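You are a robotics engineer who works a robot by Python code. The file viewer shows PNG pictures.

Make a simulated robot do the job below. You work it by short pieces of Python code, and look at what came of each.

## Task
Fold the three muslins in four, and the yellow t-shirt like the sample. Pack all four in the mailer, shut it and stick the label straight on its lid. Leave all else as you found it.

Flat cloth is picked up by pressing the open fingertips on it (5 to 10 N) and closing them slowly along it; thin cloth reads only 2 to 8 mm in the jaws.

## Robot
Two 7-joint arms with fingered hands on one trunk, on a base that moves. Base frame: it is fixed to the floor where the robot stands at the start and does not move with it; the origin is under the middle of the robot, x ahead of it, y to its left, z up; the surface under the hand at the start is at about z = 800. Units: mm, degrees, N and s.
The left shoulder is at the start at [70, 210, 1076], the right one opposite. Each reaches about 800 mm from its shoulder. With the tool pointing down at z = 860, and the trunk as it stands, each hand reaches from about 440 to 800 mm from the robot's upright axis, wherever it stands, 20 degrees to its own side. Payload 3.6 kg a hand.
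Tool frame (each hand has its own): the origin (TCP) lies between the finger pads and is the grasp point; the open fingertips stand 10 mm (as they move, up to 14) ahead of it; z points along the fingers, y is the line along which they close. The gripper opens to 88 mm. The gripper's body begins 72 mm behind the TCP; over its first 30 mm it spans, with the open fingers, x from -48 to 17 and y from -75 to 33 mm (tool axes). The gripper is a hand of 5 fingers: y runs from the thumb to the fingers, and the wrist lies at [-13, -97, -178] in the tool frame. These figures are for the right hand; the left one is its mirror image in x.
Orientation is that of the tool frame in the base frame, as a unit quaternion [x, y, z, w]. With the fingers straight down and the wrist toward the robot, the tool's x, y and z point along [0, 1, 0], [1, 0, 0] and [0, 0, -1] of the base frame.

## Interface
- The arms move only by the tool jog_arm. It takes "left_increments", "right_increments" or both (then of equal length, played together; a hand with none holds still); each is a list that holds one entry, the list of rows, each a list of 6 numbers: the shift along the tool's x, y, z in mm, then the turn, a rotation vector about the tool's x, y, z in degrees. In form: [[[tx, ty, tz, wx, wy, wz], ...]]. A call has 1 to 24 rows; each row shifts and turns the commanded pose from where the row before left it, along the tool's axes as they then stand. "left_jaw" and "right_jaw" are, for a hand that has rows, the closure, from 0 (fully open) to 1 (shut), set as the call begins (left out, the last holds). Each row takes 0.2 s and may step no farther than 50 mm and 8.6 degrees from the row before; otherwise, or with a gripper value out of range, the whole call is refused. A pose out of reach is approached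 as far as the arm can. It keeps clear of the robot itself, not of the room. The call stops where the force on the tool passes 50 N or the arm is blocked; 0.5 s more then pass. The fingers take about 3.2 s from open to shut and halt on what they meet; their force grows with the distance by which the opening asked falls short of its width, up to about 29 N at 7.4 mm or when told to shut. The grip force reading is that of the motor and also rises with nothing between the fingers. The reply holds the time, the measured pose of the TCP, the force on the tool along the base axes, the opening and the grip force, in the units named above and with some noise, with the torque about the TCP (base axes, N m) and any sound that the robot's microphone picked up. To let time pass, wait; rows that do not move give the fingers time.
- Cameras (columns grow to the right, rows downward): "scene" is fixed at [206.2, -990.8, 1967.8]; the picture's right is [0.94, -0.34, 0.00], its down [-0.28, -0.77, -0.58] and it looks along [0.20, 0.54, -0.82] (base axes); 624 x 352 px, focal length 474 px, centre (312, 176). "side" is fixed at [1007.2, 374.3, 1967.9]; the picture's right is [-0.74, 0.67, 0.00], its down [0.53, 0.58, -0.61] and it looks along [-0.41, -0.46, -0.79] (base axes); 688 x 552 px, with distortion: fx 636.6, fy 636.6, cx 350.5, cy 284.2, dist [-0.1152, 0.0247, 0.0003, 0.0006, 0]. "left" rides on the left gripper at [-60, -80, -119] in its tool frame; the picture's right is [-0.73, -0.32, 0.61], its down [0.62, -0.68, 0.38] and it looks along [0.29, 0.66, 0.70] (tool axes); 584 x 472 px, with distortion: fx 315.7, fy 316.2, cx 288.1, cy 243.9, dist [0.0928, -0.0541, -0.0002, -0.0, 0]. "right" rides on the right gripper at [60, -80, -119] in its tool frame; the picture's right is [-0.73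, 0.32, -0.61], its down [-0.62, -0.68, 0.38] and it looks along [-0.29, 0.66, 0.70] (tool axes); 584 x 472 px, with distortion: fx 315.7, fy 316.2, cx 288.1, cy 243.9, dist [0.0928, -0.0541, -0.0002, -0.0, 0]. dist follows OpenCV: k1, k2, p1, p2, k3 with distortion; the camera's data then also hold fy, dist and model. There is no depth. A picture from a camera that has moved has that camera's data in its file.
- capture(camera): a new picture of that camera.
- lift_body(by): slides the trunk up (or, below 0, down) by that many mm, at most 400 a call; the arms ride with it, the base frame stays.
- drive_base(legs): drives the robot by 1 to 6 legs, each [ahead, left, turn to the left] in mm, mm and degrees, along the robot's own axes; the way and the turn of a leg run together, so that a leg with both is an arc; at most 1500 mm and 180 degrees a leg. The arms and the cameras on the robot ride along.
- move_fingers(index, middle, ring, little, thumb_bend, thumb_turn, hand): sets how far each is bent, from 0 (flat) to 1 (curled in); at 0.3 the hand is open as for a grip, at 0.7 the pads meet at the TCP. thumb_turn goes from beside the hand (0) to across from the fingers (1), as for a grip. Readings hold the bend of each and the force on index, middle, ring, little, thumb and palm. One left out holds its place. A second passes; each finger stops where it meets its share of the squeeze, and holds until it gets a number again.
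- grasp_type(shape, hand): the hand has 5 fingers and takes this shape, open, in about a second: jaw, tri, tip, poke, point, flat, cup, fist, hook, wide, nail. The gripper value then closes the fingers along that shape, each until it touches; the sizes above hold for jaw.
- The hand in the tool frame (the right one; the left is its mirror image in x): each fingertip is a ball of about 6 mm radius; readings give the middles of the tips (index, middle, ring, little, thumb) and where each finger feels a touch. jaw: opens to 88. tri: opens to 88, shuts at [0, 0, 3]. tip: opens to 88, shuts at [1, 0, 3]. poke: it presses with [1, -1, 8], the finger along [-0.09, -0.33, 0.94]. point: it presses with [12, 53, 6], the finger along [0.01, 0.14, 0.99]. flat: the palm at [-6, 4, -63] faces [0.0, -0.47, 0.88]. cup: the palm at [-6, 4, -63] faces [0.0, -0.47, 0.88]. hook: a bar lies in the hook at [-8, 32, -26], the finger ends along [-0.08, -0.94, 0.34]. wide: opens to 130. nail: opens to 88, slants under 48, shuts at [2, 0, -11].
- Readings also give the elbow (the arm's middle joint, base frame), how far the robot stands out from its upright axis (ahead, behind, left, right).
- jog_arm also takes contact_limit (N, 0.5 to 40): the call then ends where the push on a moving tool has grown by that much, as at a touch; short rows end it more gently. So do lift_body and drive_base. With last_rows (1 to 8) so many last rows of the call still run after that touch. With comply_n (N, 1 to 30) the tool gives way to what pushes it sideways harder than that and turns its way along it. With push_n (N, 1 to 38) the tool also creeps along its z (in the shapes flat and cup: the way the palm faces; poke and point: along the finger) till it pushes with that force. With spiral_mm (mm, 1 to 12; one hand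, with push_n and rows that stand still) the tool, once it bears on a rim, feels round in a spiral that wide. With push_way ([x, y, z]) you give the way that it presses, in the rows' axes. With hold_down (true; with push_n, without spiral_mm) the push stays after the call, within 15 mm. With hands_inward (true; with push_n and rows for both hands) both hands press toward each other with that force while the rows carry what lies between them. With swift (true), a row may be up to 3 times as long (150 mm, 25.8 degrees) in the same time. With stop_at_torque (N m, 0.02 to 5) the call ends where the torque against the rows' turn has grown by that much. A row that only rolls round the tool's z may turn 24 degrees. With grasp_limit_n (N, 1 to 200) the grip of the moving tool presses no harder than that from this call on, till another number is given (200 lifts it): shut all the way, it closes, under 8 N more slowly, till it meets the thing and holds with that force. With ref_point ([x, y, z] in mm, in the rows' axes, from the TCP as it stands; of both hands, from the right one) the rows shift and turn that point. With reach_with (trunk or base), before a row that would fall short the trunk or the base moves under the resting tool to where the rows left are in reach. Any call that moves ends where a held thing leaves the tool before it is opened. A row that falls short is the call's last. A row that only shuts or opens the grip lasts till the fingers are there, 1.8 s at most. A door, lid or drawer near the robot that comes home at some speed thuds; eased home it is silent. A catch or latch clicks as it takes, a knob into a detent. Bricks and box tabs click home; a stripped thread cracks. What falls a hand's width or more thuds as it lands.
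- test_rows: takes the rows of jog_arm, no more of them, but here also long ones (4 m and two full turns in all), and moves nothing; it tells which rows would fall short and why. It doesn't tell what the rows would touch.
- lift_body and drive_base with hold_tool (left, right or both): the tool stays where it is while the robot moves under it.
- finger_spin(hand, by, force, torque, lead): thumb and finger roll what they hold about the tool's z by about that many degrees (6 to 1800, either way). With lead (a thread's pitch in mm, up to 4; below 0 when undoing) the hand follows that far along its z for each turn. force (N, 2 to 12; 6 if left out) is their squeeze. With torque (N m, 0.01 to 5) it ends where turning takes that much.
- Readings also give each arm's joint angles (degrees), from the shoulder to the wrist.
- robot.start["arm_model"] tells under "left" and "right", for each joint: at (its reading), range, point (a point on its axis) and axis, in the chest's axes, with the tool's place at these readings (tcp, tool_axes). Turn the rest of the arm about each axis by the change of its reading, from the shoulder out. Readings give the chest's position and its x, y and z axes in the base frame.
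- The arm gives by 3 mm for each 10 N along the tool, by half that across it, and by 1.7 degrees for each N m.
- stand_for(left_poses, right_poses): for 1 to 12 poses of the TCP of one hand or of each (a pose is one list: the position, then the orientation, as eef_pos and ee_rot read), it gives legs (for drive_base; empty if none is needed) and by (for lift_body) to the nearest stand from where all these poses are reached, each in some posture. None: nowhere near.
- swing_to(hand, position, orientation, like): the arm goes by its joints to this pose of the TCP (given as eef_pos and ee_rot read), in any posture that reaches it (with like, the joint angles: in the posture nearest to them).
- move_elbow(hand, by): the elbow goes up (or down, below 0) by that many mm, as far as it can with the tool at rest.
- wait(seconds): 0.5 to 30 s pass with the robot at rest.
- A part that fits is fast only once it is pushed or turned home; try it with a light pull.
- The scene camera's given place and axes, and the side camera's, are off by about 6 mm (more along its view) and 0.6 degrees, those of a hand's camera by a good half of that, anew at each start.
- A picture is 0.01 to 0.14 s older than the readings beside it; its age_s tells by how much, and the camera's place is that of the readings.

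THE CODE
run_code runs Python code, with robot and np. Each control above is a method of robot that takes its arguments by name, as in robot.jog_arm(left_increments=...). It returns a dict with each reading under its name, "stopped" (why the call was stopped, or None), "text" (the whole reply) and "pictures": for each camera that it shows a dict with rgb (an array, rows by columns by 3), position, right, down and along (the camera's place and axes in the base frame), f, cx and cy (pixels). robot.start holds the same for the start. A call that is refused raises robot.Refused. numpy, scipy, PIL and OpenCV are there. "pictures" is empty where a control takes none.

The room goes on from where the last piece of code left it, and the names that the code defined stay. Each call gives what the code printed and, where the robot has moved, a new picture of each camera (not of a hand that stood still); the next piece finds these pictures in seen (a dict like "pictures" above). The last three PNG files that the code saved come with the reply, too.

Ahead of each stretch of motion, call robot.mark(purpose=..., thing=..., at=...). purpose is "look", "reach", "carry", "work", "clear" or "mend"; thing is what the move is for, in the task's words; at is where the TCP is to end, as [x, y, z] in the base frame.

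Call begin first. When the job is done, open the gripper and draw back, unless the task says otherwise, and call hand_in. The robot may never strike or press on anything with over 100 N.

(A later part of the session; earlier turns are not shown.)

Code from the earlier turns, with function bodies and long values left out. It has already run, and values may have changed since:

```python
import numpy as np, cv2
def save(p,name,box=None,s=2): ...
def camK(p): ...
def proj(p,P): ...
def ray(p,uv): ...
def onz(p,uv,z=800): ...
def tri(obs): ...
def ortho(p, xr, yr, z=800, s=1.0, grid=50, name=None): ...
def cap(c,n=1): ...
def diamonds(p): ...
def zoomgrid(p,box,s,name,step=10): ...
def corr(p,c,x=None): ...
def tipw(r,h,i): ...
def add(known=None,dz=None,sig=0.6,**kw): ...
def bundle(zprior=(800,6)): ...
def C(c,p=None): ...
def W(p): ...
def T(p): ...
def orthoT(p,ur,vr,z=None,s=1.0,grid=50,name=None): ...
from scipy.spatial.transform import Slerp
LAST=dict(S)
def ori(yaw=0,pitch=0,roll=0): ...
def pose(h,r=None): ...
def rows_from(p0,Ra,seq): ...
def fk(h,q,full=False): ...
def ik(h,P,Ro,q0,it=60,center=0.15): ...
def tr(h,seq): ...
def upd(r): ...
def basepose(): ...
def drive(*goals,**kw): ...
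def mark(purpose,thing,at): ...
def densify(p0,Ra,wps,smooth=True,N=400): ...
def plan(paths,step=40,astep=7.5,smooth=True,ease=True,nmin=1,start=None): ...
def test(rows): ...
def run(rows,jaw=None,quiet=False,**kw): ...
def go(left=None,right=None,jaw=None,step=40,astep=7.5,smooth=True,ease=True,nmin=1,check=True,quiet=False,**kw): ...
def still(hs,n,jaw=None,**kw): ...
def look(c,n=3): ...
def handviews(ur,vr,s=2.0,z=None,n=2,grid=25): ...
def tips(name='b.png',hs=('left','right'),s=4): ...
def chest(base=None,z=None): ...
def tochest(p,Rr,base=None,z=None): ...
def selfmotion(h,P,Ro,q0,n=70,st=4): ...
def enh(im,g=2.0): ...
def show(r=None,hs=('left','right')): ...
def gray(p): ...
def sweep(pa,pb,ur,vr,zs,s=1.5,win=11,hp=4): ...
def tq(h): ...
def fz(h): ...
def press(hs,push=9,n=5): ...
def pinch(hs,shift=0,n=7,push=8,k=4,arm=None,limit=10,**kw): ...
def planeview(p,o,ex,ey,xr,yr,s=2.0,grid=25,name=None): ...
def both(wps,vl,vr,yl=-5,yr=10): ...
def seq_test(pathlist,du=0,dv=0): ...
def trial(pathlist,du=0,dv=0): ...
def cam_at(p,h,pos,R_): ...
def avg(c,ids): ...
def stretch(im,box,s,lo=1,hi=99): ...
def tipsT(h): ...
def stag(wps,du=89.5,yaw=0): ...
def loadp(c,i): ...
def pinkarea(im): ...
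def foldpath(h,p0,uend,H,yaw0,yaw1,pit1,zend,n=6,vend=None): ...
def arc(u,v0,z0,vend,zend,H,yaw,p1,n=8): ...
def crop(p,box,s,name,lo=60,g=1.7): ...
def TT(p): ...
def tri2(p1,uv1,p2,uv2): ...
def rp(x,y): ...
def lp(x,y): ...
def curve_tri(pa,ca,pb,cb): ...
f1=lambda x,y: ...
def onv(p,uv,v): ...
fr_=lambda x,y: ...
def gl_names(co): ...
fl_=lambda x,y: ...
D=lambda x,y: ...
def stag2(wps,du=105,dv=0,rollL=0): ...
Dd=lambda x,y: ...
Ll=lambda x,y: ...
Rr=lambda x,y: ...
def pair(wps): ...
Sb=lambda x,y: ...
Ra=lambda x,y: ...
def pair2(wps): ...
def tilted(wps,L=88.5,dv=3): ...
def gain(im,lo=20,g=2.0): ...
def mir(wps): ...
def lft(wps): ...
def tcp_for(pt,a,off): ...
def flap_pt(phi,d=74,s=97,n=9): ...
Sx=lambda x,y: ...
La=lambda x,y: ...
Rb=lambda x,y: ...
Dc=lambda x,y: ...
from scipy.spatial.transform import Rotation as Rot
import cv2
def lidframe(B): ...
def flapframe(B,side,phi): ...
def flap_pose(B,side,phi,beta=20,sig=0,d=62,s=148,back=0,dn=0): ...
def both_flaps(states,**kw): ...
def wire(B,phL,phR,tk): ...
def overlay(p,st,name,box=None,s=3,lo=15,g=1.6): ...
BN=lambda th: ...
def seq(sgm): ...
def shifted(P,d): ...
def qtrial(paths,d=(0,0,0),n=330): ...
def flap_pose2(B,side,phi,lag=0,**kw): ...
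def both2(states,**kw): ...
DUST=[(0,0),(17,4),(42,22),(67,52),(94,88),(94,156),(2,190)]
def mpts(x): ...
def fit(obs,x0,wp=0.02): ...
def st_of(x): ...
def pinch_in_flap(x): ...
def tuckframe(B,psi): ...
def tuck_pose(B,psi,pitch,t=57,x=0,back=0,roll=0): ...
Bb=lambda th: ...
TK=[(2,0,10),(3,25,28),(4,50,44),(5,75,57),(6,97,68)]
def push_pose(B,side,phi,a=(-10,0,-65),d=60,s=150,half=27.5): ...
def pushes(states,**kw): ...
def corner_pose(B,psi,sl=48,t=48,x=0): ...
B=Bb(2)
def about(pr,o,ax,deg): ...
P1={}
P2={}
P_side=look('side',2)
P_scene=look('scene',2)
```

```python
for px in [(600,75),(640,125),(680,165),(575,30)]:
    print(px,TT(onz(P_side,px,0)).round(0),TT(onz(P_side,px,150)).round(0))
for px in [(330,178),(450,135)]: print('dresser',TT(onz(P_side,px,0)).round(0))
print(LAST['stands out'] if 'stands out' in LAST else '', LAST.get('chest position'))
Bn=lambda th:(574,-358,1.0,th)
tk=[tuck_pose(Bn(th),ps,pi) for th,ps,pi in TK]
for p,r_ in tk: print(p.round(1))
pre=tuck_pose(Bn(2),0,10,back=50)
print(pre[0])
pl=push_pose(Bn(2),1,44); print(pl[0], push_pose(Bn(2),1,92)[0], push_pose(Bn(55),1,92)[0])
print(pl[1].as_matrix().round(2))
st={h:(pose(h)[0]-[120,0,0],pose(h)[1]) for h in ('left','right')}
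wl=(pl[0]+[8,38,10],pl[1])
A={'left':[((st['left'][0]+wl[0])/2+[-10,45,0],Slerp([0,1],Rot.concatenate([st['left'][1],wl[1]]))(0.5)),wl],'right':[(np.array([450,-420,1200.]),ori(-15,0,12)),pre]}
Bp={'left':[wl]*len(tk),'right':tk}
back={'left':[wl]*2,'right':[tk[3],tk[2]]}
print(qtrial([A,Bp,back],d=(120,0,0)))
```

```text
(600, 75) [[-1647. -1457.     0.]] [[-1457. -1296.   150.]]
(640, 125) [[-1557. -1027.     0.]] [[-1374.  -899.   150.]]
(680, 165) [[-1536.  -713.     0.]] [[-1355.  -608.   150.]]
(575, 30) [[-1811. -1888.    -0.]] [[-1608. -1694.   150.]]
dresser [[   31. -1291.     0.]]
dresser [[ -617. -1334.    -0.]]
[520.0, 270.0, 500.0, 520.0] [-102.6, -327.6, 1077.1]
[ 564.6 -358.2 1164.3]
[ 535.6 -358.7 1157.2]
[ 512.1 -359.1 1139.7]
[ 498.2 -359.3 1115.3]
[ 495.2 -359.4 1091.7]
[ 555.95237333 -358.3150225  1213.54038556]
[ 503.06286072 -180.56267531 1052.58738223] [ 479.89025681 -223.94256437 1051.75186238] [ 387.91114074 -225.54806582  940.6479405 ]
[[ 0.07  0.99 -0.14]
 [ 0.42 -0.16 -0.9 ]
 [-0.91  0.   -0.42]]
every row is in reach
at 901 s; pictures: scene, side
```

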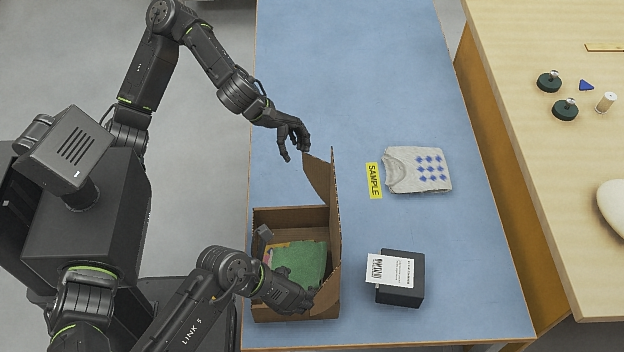

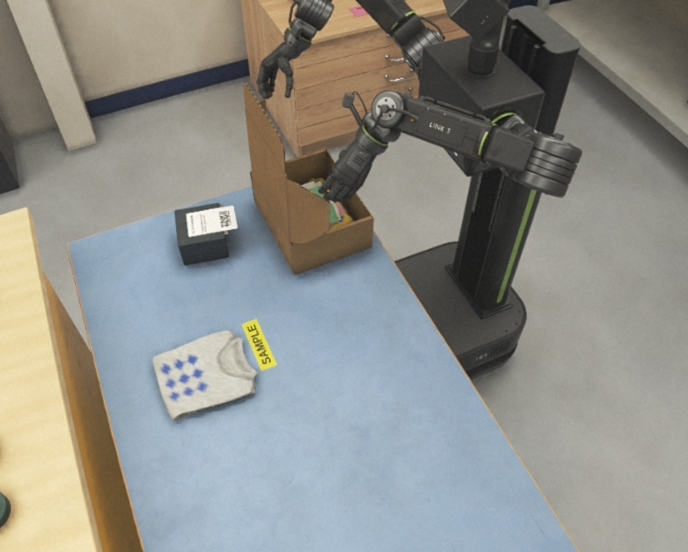

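```python
def tipsT(h,pr=None):
    p,r_=pr or pose(h); return np.array(p)+r_.apply(np.array(LAST[h+'_fingertips']))
for h,sd in (('left',1),('right',-1)):
    f,ed,es,m=flapframe(Bn(2),sd,44); X=tipsT(h)
    print(h,X.round(0).tolist()); print('  d,s,n',np.c_[(X-f)@ed,(X-f)@es,(X-f)@m].round(0).tolist())
```

```text
left [[510.0, -187.0, 1087.0], [500.0, -180.0, 1080.0], [491.0, -171.0, 1075.0], [482.0, -157.0, 1077.0], [465.0, -220.0, 1099.0]]
  d,s,n [[74.0, 181.0, -4.0], [87.0, 175.0, -6.0], [99.0, 169.0, -6.0], [116.0, 172.0, -3.0], [82.0, 194.0, -59.0]]
right [[508.0, -528.0, 1087.0], [498.0, -536.0, 1080.0], [489.0, -545.0, 1075.0], [480.0, -559.0, 1076.0], [463.0, -495.0, 1099.0]]
  d,s,n [[78.0, 182.0, -11.0], [91.0, 174.0, -14.0], [104.0, 170.0, -15.0], [120.0, 171.0, -12.0], [85.0, 195.0, -67.0]]
at 901 s; pictures: none, as the robot has not moved
```

```python
mark('reach','mailer tuck flap',pre[0])
r=drive((-123,-346,0))
st={h:pose(h) for h in ('left','right')}
A={'left':[((st['left'][0]+wl[0])/2+[-15,50,0],Slerp([0,1],Rot.concatenate([st['left'][1],wl[1]]))(0.6)),wl],'right':[(np.array([450,-420,1200.]),ori(-15,0,12)),pre]}
rows=plan(A); print(len(rows['left']),test(rows))
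# clearance of the left fingertips from the left flap along the way
p,r_=pose('left'); f,ed,es,m=flapframe(Bn(2),1,44)
for row in rows['left']:
    p=p+r_.apply(row[:3]); r_=r_*Rot.from_rotvec(np.radians(row[3:])); X=tipsT('left',(p,r_))[[0,4]]
    print(p.round(0),np.c_[(X-f)@ed,(X-f)@es,(X-f)@m].round(0).tolist())
```

```text
t 903.0 stopped: None base [-119.0, -343.8, -0.6]
  left [ 368.1 -202.5 1093.9] ypr [ 42.  -13.5 -32.6] F [-1.8  0.1  1.2] tq(tool) [-0.15 -0.06  0.  ] gap 44.4 gf 0.1 ff [0.0, 0.0, 0.0, 0.0, 0.0, 0.1] q [148, 48, -123, 120, 95, -67, 125]
  right [ 365.3 -515.7 1093.3] ypr [-41.9 -13.9  33.1] F [-0.7  1.2 -0.2] tq(tool) [-0.16  0.03  0.07] gap 43.8 gf 0.2 ff [0.1, 0.0, 0.0, 0.1, 0.1, 0.0] q [147, 54, -120, 121, 93, -70, 120]
10 True
[ 372. -192. 1093.] [[161.0, 184.0, -78.0], [171.0, 197.0, -133.0]]
[ 379. -173. 1090.] [[167.0, 182.0, -61.0], [182.0, 194.0, -114.0]]
[ 389. -153. 1087.] [[171.0, 179.0, -41.0], [192.0, 191.0, -93.0]]
[ 400. -137. 1084.] [[172.0, 176.0, -23.0], [198.0, 187.0, -73.0]]
[ 411. -127. 1081.] [[169.0, 174.0, -9.0], [200.0, 183.0, -56.0]]
[ 424. -123. 1078.] [[161.0, 172.0, 1.0], [196.0, 179.0, -43.0]]
[ 447. -123. 1074.] [[143.0, 168.0, 14.0], [183.0, 172.0, -26.0]]
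[ 474. -127. 1069.] [[119.0, 163.0, 28.0], [163.0, 165.0, -8.0]]
[ 497. -135. 1065.] [[96.0, 160.0, 37.0], [142.0, 159.0, 4.0]]
[ 511. -143. 1063.] [[80.0, 158.0, 40.0], [128.0, 156.0, 10.0]]
at 903 s; pictures: scene, right, left, side
```

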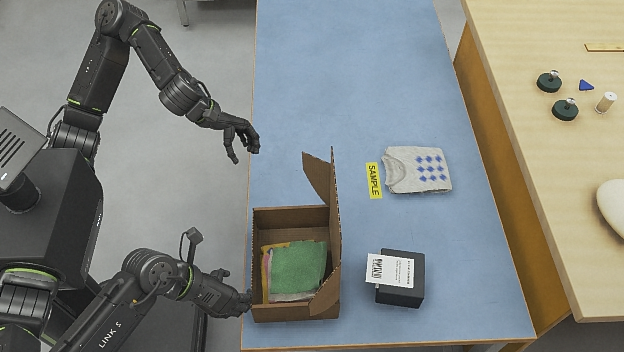

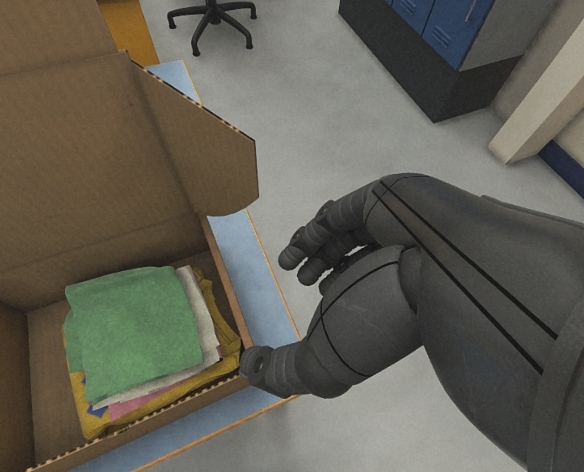

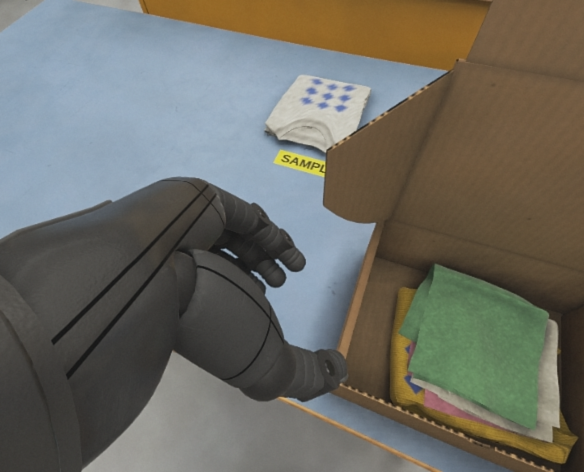

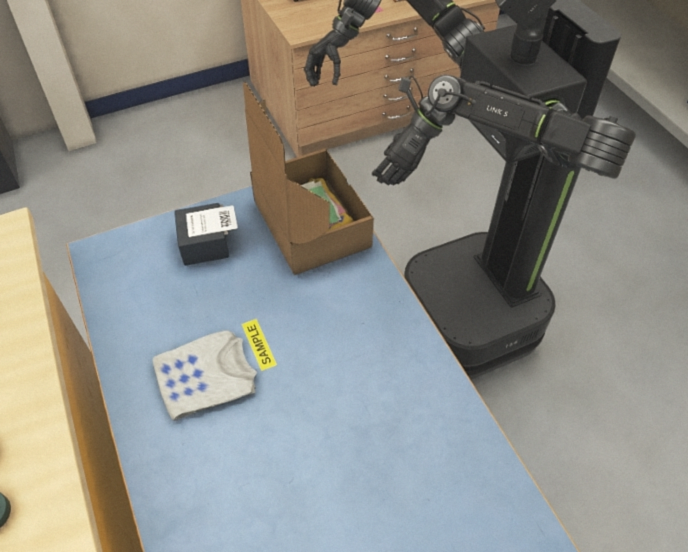

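```python
PL=look('left',2);PR=look('right',2)
overlay(PL,(Bn(2),43,45,0),'a.png',(284,0,584,472),2.2)
overlay(PR,(Bn(2),43,45,0),'b.png',(0,0,300,472),2.2)
```

```text
at 903 s; pictures: a.png, b.png
```

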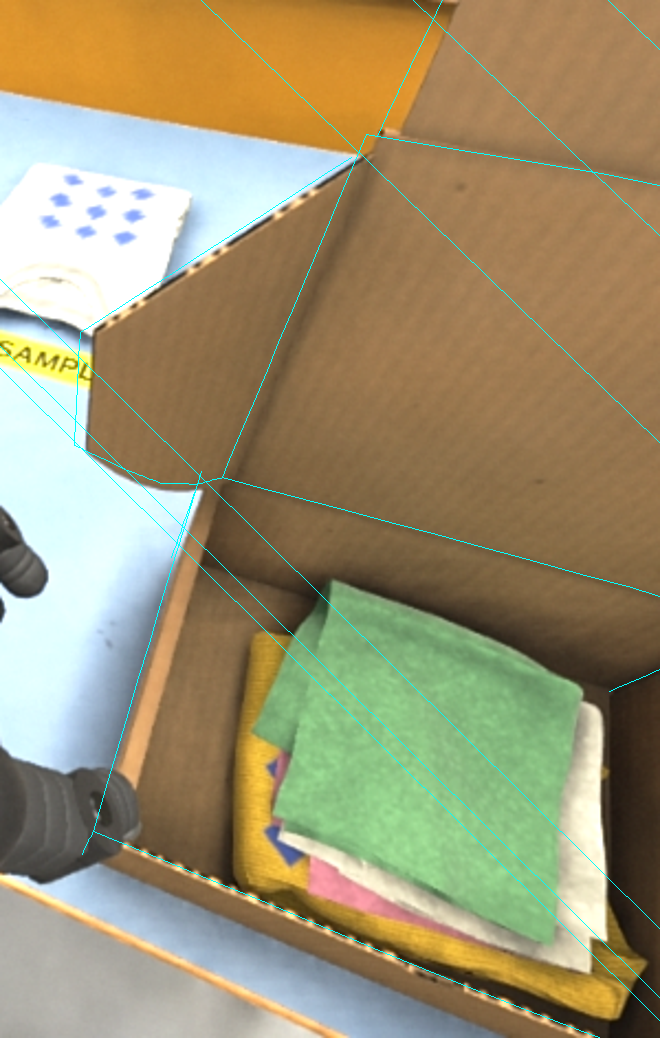

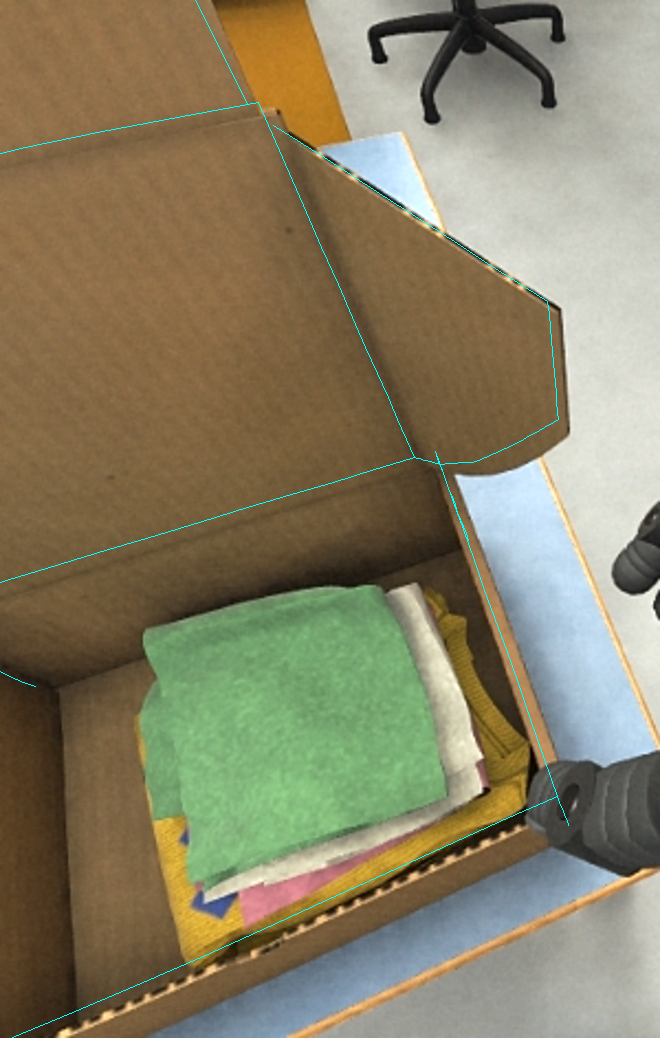

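```python
obs=[(PL,np.array([284,0]),2.2,{'topL':(385,130),'fcL':(95,330),'flL':(88,448)}),(PR,np.array([0,0]),2.2,{'topR':(277,110),'fcR':(561,310),'flR':(569,432)})]
x=fit(obs,[574,-359.5,1,2,43,45,0],wp=0.3)
for p,b,pts in ((PL,(284,0),[(125,845),(597,1035)]),(PR,(0,0),[(58,1035),(528,828)])):
    print([TT(onz(p,(q[0]/2.2+b[0]-.5,q[1]/2.2+b[1]-.5),908)).round(1) for q in pts])
crop(PL,(420,400,584,472),6,'a.png'); crop(PR,(40,390,200,472),6,'b.png')
```

```text
fit [ 570.5 -362.3   -0.9    1.2   46.    44.6    0. ] rms mm 1.3
[array([[ 370.1, -242.8,  908. ]]), array([[ 374.4, -424.3,  908. ]])]
[array([[ 366.1, -296.2,  908. ]]), array([[ 367.5, -478.7,  908. ]])]
at 903 s; pictures: a.png, b.png
```

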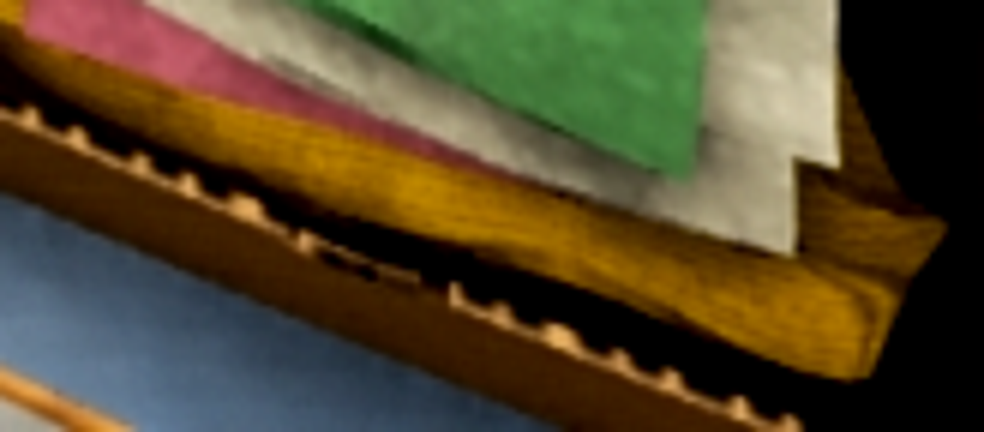

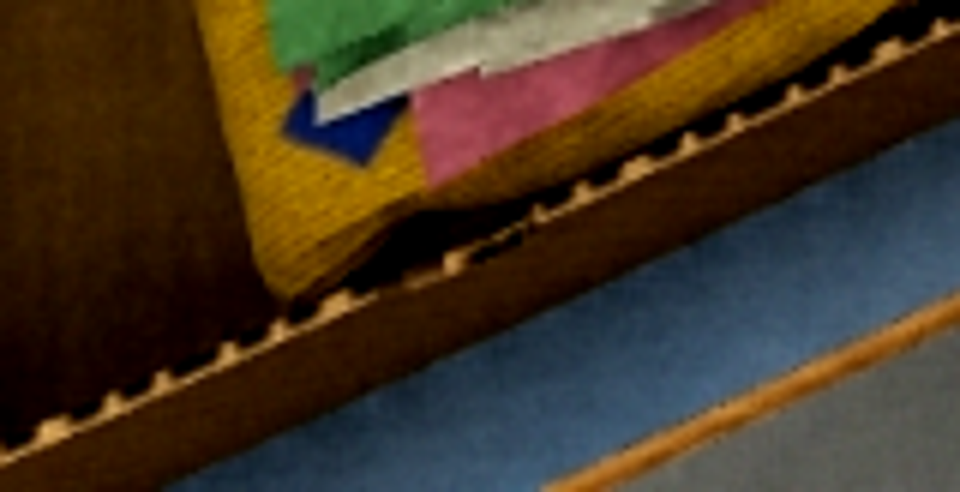

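```python
Bn=lambda th:(571.5,-361,0.6,th)
pre=tuck_pose(Bn(1.5),0,10,back=42)
pl=push_pose(Bn(2),1,44); wl=(pl[0]+[6,36,6],pl[1])
st={h:pose(h) for h in ('left','right')}
A={'left':[((st['left'][0]+wl[0])/2+[-5,45,0],Slerp([0,1],Rot.concatenate([st['left'][1],wl[1]]))(0.6)),wl],'right':[(np.array([465,-415,1200.]),ori(-13,2,10)),pre]}
mark('reach','mailer tuck flap',tuck_pose(Bn(1.5),0,10)[0])
r=go(**A,step=35)
PR=look('right',2)
overlay(PR,(Bn(1.5),45,45,0),'a.png',(0,100,584,472),1.7)
```

```text
t 906.6 stopped: None base [-119.0, -343.8, -0.6]
  left [ 507.6 -147.6 1059.2] ypr [ -9.5   0.2 -65.1] F [-3.5  0.7 -0.4] tq(tool) [-0.46  0.07 -0.02] gap 44.4 gf 0.0 ff [0.0, 0.0, 0.1, 0.0, 0.0, 0.0] q [95, 55, -89, 74, 148, -47, 12]
  right [ 557.1 -361.6 1207.1] ypr [ 0.6 10.  -0.1] F [-1.7  0.9  0.1] tq(tool) [-0.13 -0.12  0.09] gap 43.8 gf 0.0 ff [0.0, 0.1, 0.1, 0.0, 0.0, 0.0] q [129, -1, -114, 38, 104, -69, 37]
at 907 s; pictures: scene, right, left, side, a.png
```

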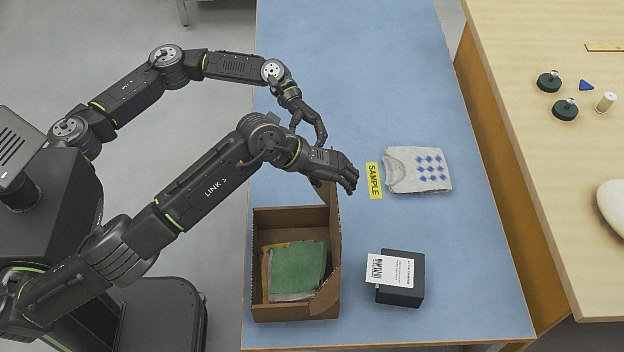

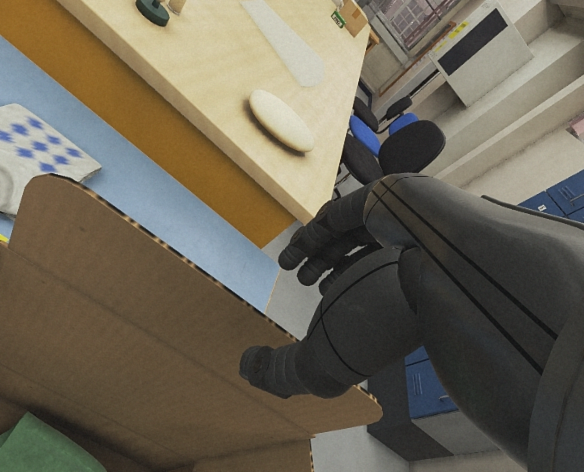

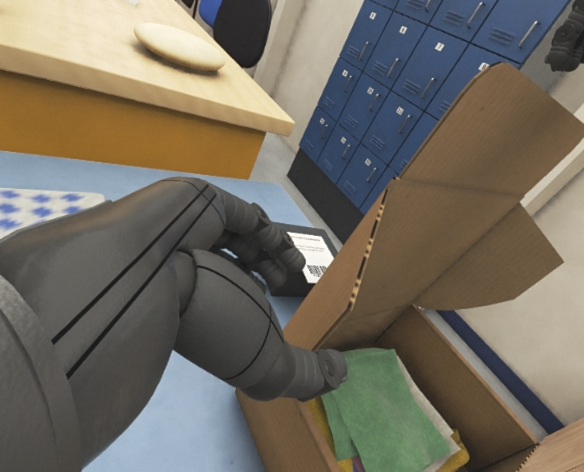

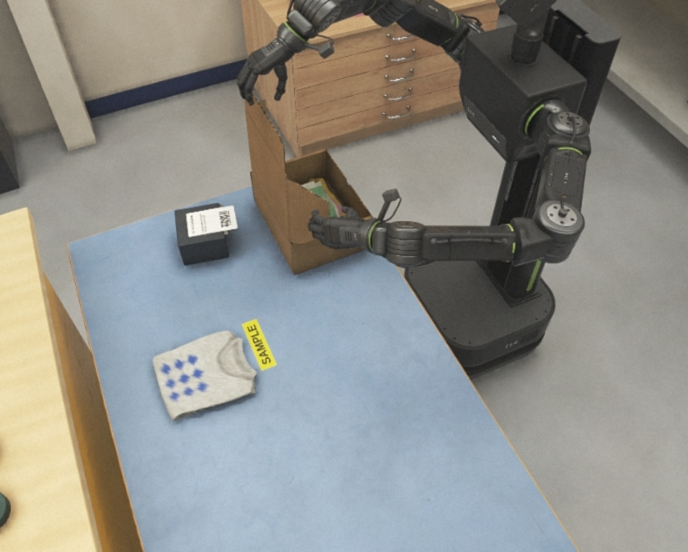

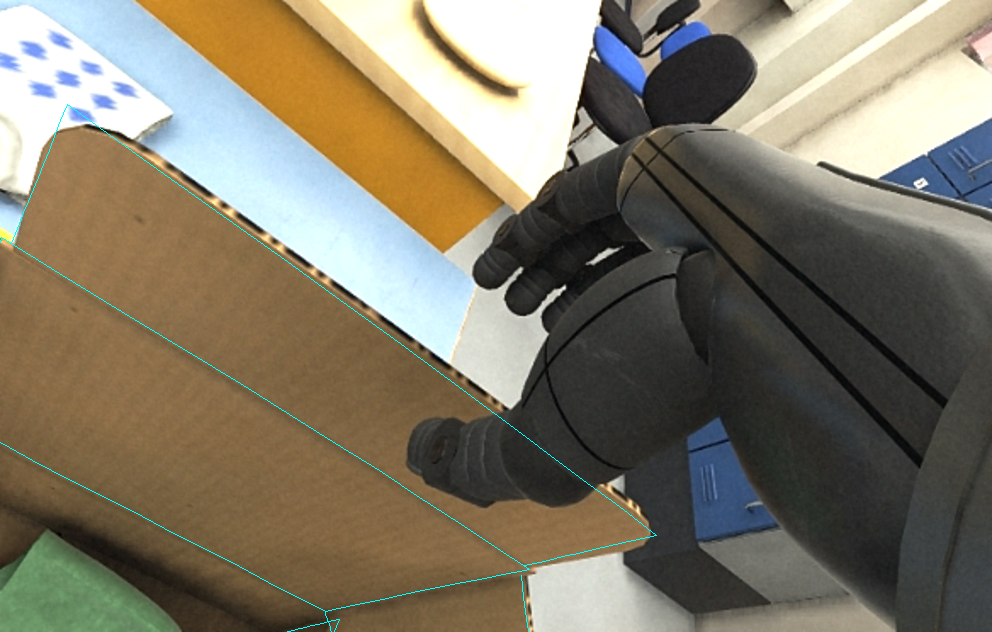

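```python
for pe in (70,76,82,88):
    T2=[(1.5,0,8),(3,25,28),(4,50,pe*0.62),(5,75,pe*0.84),(6,100,pe)]
    w=[tuck_pose(Bn(th),ps,pi,t=56) for th,ps,pi in T2]
    print(pe,qtrial([{'right':w}]))
```

```text
70 right hand would fall short: row 5 (row 5: joint 3, 6 at its end (1 is at the shoulder); short by 9.0 mm and 3.0 degrees; another posture of the arm reaches the last pose; with reach_with the robot looks for a place from which the rows are in reach)
76 right hand would fall short: row 5 (row 5: joint 3, 6 at its end (1 is at the shoulder); short by 18.0 mm and 8.0 degrees; another posture of the arm reaches the last pose; with reach_with the robot looks for a place from which the rows are in reach)
82 right hand would fall short: row 5 (row 5: joint 3, 6 at its end (1 is at the shoulder); short by 27.0 mm and 14.0 degrees; another posture of the arm reaches the last pose; with reach_with the robot looks for a place from which the rows are in reach)
88 right hand would fall short: row 4, 5 (row 4: joint 3, 6 at its end (1 is at the shoulder); short by 7.0 mm and 5.0 degrees; another posture of the arm reaches the last pose; with reach_with the robot looks for a place from which the rows are in reach)
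at 907 s; pictures: scene, side
```

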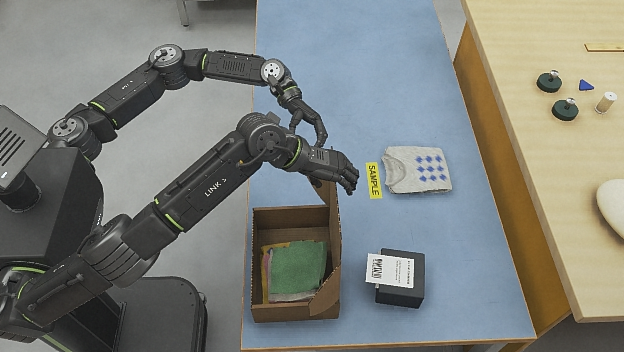

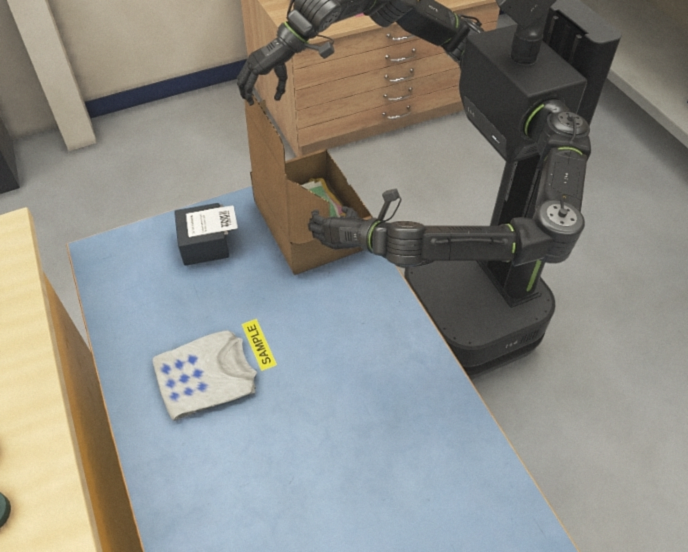

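```python
Bn=lambda th:(572.5,-361,0.6,th)
g=tuck_pose(Bn(1.3),0,10,t=57)
r=go(right=[g],jaw=0.66,step=18,quiet=True)
r=still(['right'],3,jaw=1,grasp_limit_n=10)
```

```text
t 910.1 stopped: None base [-119.0, -343.8, -0.6]
  right [ 565.9 -361.2 1163.8] ypr [ 0.7  9.9 -0.1] F [-1.3  1.3  0.1] tq(tool) [-0.04 -0.09  0.02] gap 0.0 gf 10.1 ff [6.4, 1.0, 1.5, 1.0, 10.1, 0.1] q [127, 2, -115, 46, 100, -64, 44]
at 910 s; pictures: scene, right, side
```

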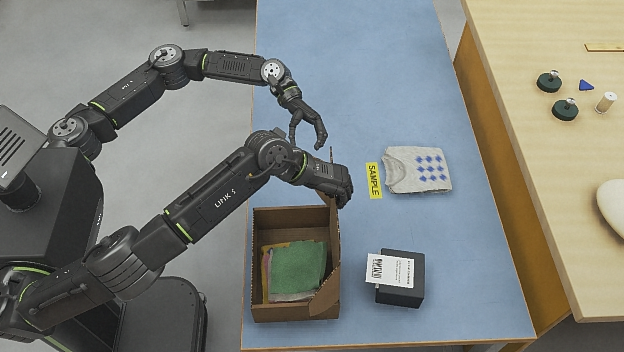

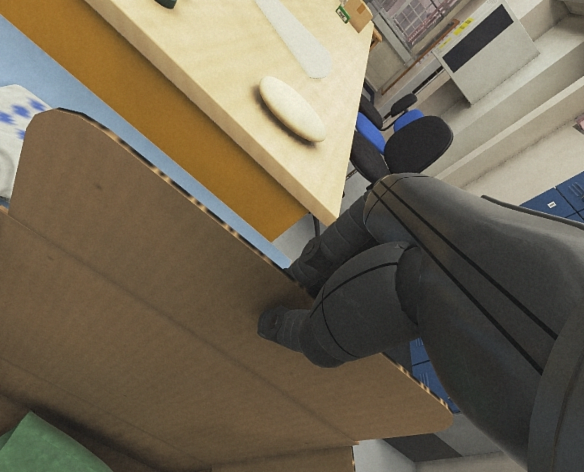

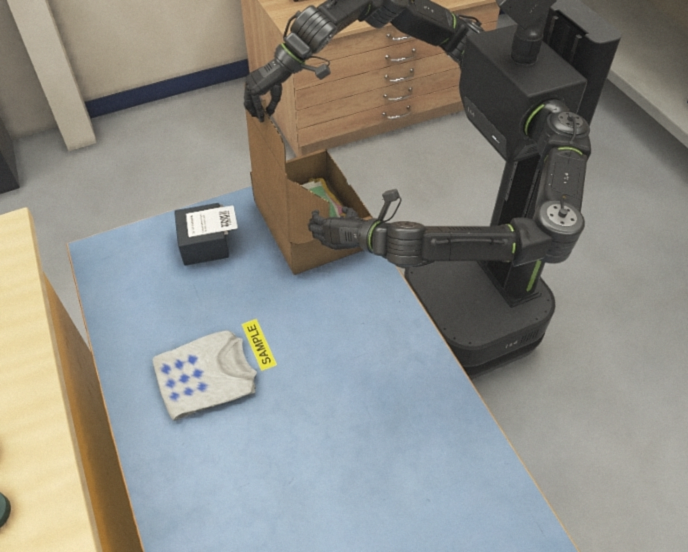

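```python
T2=[(2.5,12,20),(3,27,30),(4,55,47),(5,78,58),(5.5,98,65)]
w=[tuck_pose(Bn(th),ps,pi,t=57) for th,ps,pi in T2]
print(qtrial([{'right':w}]))
mark('work','mailer tuck flap',w[-1][0])
r=go(right=w[:3],step=12,astep=6)
PL=look('left',2);P_side=look('side',2)
overlay(P_side,(Bn(4),45,45,55),'a.png',(180,20,400,290),3.6)
overlay(PL,(Bn(4),45,45,55),'b.png',(250,0,584,472),2)
```

```text
every row is in reach
t 912.1 stopped: None base [-119.0, -343.8, -0.6]
  right [ 504.6 -361.9 1139.4] ypr [ 0.6 47.4  0.2] F [-2.9 -1.1 10.9] tq(tool) [ 0.26  0.01 -0.06] gap 0.0 gf 10.4 ff [8.6, 3.2, 3.4, 0.9, 10.1, 0.0] q [135, 17, -123, 104, 37, -65, 111]
at 912 s; pictures: scene, right, side, a.png, b.png
```

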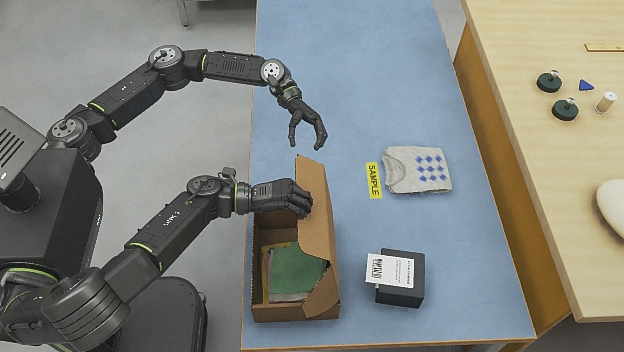

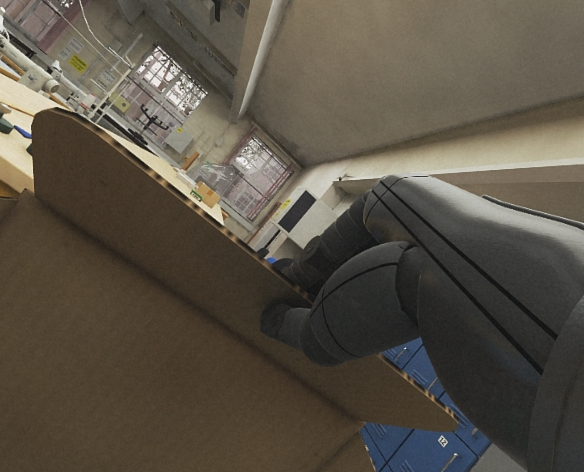

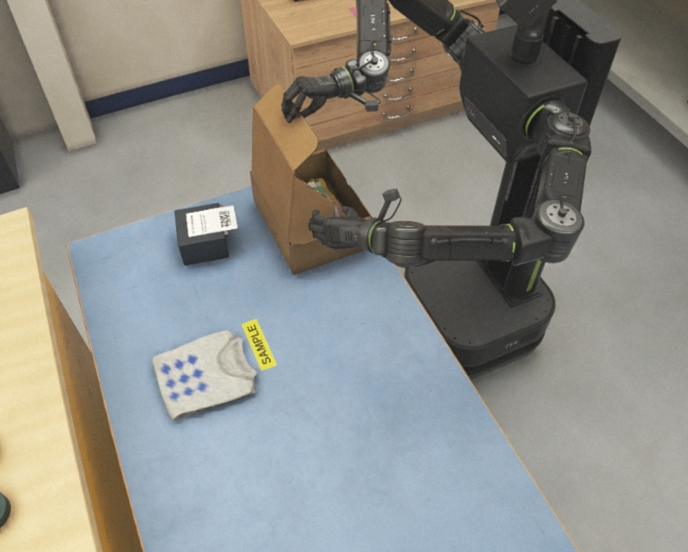

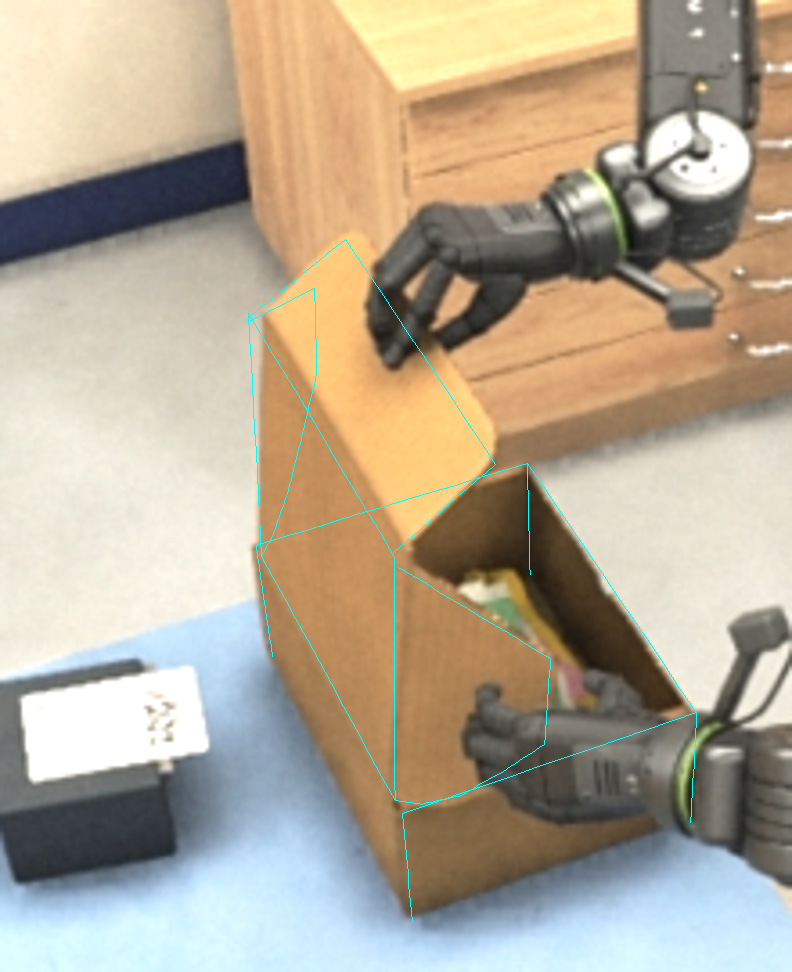

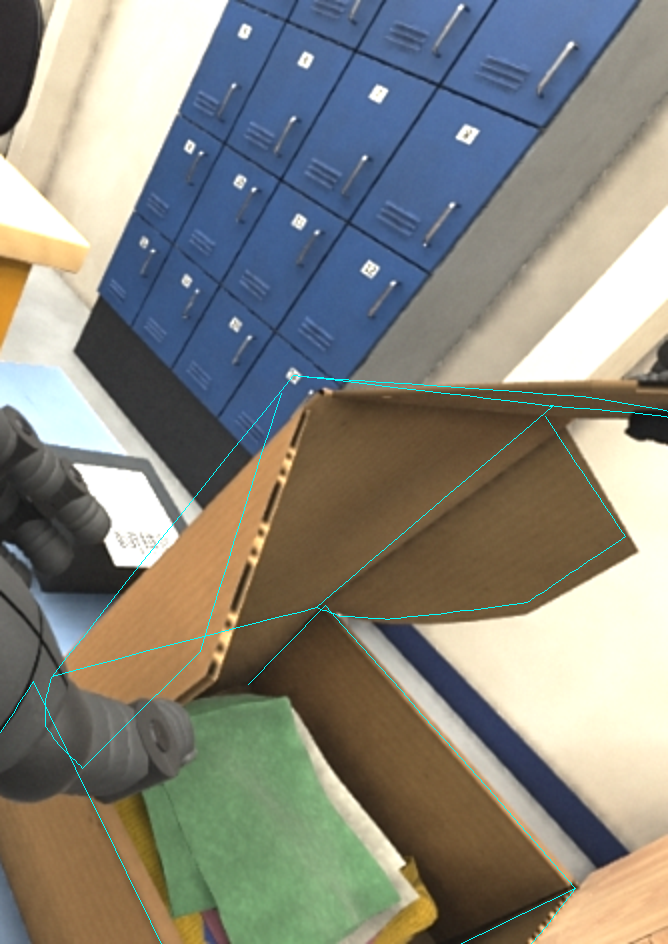

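```python
T2=[(4,70,54),(4,86,61),(4,102,65)]
w=[tuck_pose(Bn(th),ps,pi,t=57) for th,ps,pi in T2]
print(qtrial([{'right':w}]))
r=go(right=w,step=10,astep=5)
PL=look('left',2);P_side=look('side',2);P_scene=look('scene',2)
overlay(P_side,(Bn(5),45,45,97),'a.png',(180,20,400,290),3.6)
overlay(PL,(Bn(5),45,45,97),'b.png',(250,0,584,472),2)
```

```text
every row is in reach
t 914.1 stopped: None base [-119.0, -343.8, -0.6]
  right [ 501.2 -361.6 1092.4] ypr [ 0.7 66.3  0.1] F [-3.1 -1.9 16.1] tq(tool) [-0.39  0.04 -0.11] gap 1.8 gf 10.0 ff [17.5, 12.2, 2.8, 0.1, 14.9, 0.0] q [135, 3, -143, 110, 16, -82, 144]
at 914 s; pictures: scene, right, side, a.png, b.png
```

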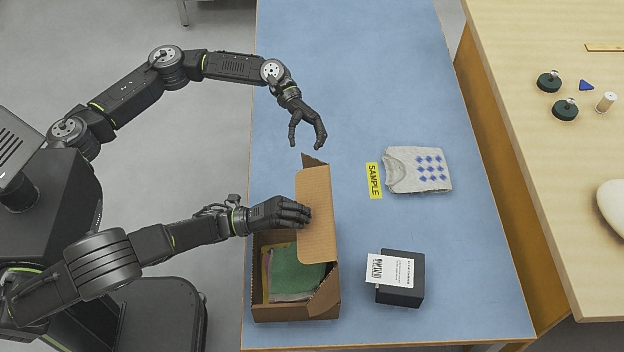

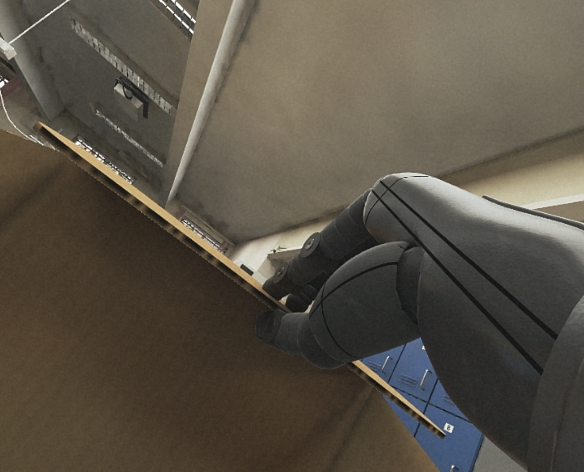

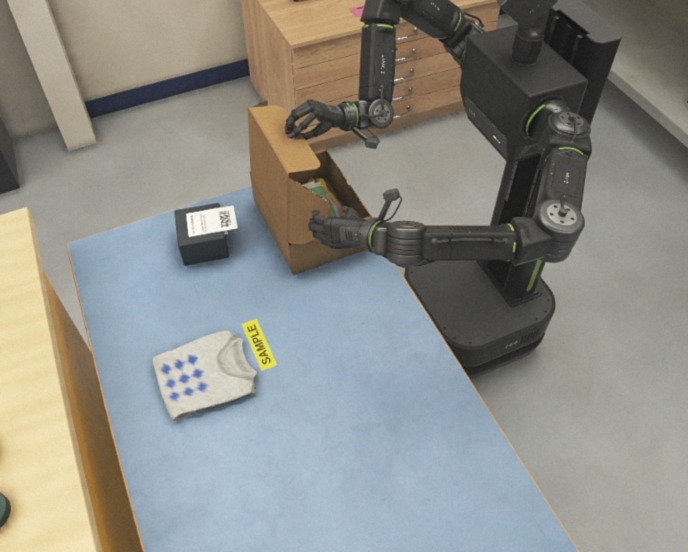

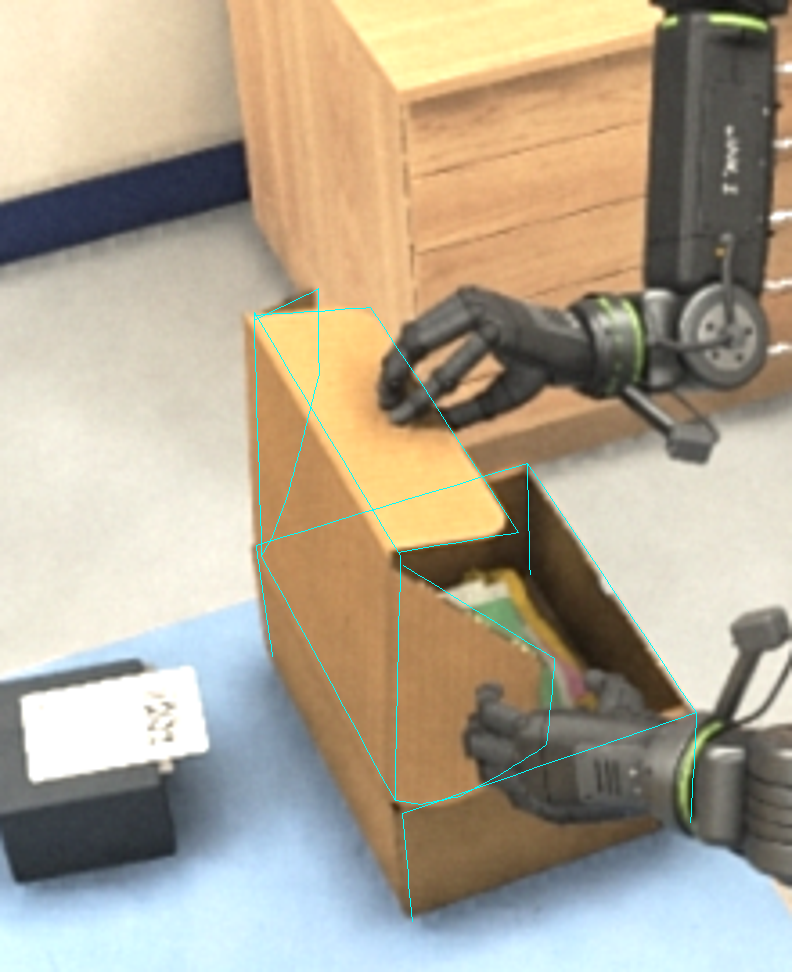

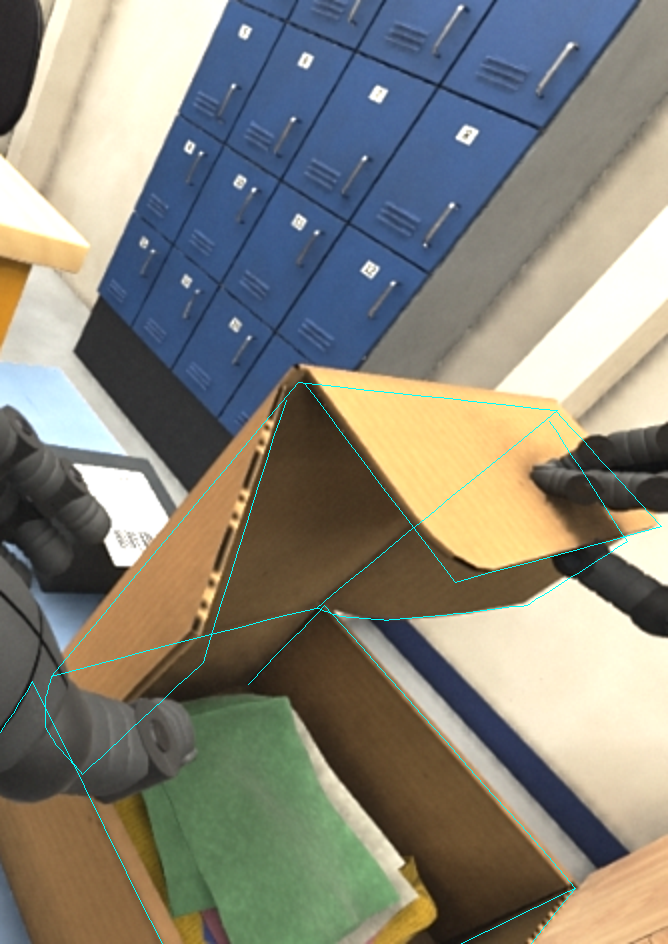

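```python
T2=[(4,78,57),(4,54,46)]
w=[tuck_pose(Bn(th),ps,pi,t=57) for th,ps,pi in T2]
r=go(right=w,step=14,astep=6)
```

```text
t 915.6 stopped: None base [-119.0, -343.8, -0.6]
  right [ 511.2 -362.1 1130.7] ypr [-0.  45.1  0.3] F [-1.2 -1.1  4.2] tq(tool) [ 0.04 -0.04  0.05] gap 0.0 gf 9.9 ff [9.2, 2.2, 0.9, 0.1, 9.3, 0.1] q [136, 16, -125, 102, 39, -63, 111]
at 916 s; pictures: scene, right, side
```

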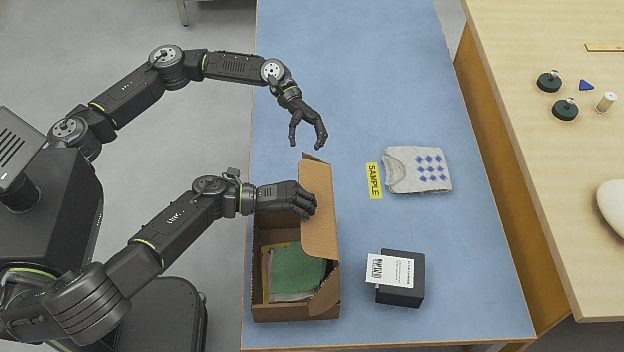

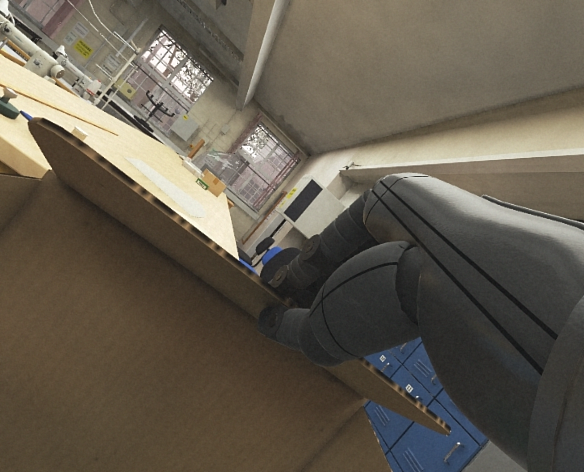

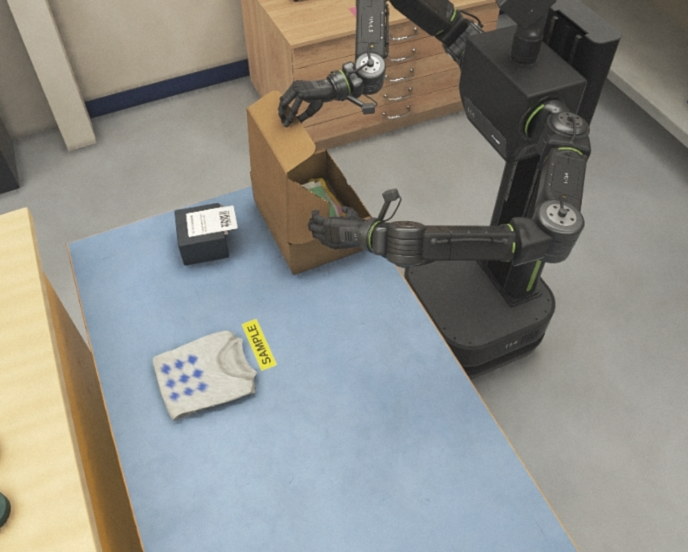

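```python
def sl(r0,r1,a): return Slerp([0,1],Rot.concatenate([r0,r1]))(a)
def boxpts(B,phL,phR,psi,step=6):
    o,ex,es,en=lidframe(B); P=[]
    for x in np.arange(-123,124,step):
        for s in np.arange(0,197,step): P.append(o+x*ex+s*es)
    c,_,et,nt=tuckframe(B,psi)
    for x in np.arange(-118,119,step):
        for t in np.r_[np.arange(0,75,step),75]: P.append(c+x*ex+t*et)
    D=np.array(DUST,np.float32)
    for sd,ph in ((1,phL),(-1,phR)):
        f,ed,_,m=flapframe(B,sd,ph)
        for d in np.r_[np.arange(0,94,step),94]:
            for s in np.arange(0,191,step):
                if cv2.pointPolygonTest(D,(float(d),float(s)),True)>-1: P.append(f+d*ed+s*es)
    eu=Rot.from_euler('z',B[2],degrees=True).apply([1,0,0])
    for z in np.arange(0,107,step):
        for x in np.arange(-133,134,step):
            P.append(o+x*ex-[0,0,z]); P.append(o+x*ex-201.5*eu-[0,0,z])
        for a in np.arange(0,202,step):
            for x in (-133,-124,124,133): P.append(o+x*ex-a*eu-[0,0,z])
    return np.array(P)
from scipy.spatial import cKDTree
def handpts(h,half):
    sx=1 if h=='right' else -1
    tips_=np.array([[5,half-0.5,2.5],[-9,half+0.5,3],[-23,half+0.5,0],[-36,half-1,-14],[0,-half,2]],float)
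    kn=np.array([[12,38,-80],[-6,40,-82],[-22,38,-82],[-38,32,-85],[4,-35,-85]],float)
    P=[];Rr=[]
    for i in range(5):
        mid=(tips_[i]+kn[i])/2+np.array([0,1,0])*((14 if i<4 else -10))
        for a in np.linspace(0,1,7):
            P.append((1-a)**2*tips_[i]+2*a*(1-a)*mid+a*a*kn[i]); Rr.append(6+4*a)
    P+= [[-13,-5,-95],[-13,-40,-125],[-13,-97,-178],[60,-80,-119]]; Rr+=[32,34,42,20]
    P=np.array(P,float); P[:,0]*=sx
    return P,np.array(Rr)
def clear(h,rows,state,half,start=None):
    tree=cKDTree(boxpts(*state)); P,Rr=handpts(h,half); p,r_=start or pose(h); out=[]
    for row in rows:
        p=p+r_.apply(row[:3]); r_=r_*Rot.from_rotvec(np.radians(row[3:])); d=tree.query(p+r_.apply(P))[0]-Rr-1.5
        out.append((int(d.min()),int(d.argmin())))
    return out
p0,r0=pose('right')
pr=push_pose(Bn(3),-1,45); wr=(pr[0]+[6,-36,6],pr[1])
w=[(p0+[-42,-4,26],r0),(np.array([440,-490,1150.]),sl(r0,wr[1],0.45)),(np.array([455,-590,1090.]),sl(r0,wr[1],0.85)),wr]
rows=plan({'right':w},step=35); print(len(rows['right']),test(rows)); print(clear('right',rows['right'],(Bn(3),45,45,50),27.5))
```

```text
15 True
[(10, 0), (15, 0), (20, 7), (21, 7), (24, 14), (25, 14), (28, 7), (35, 0), (50, 0), (54, 14), (48, 7), (42, 7), (27, 0), (25, 0), (27, 28)]
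at 916 s; pictures: scene, side
```

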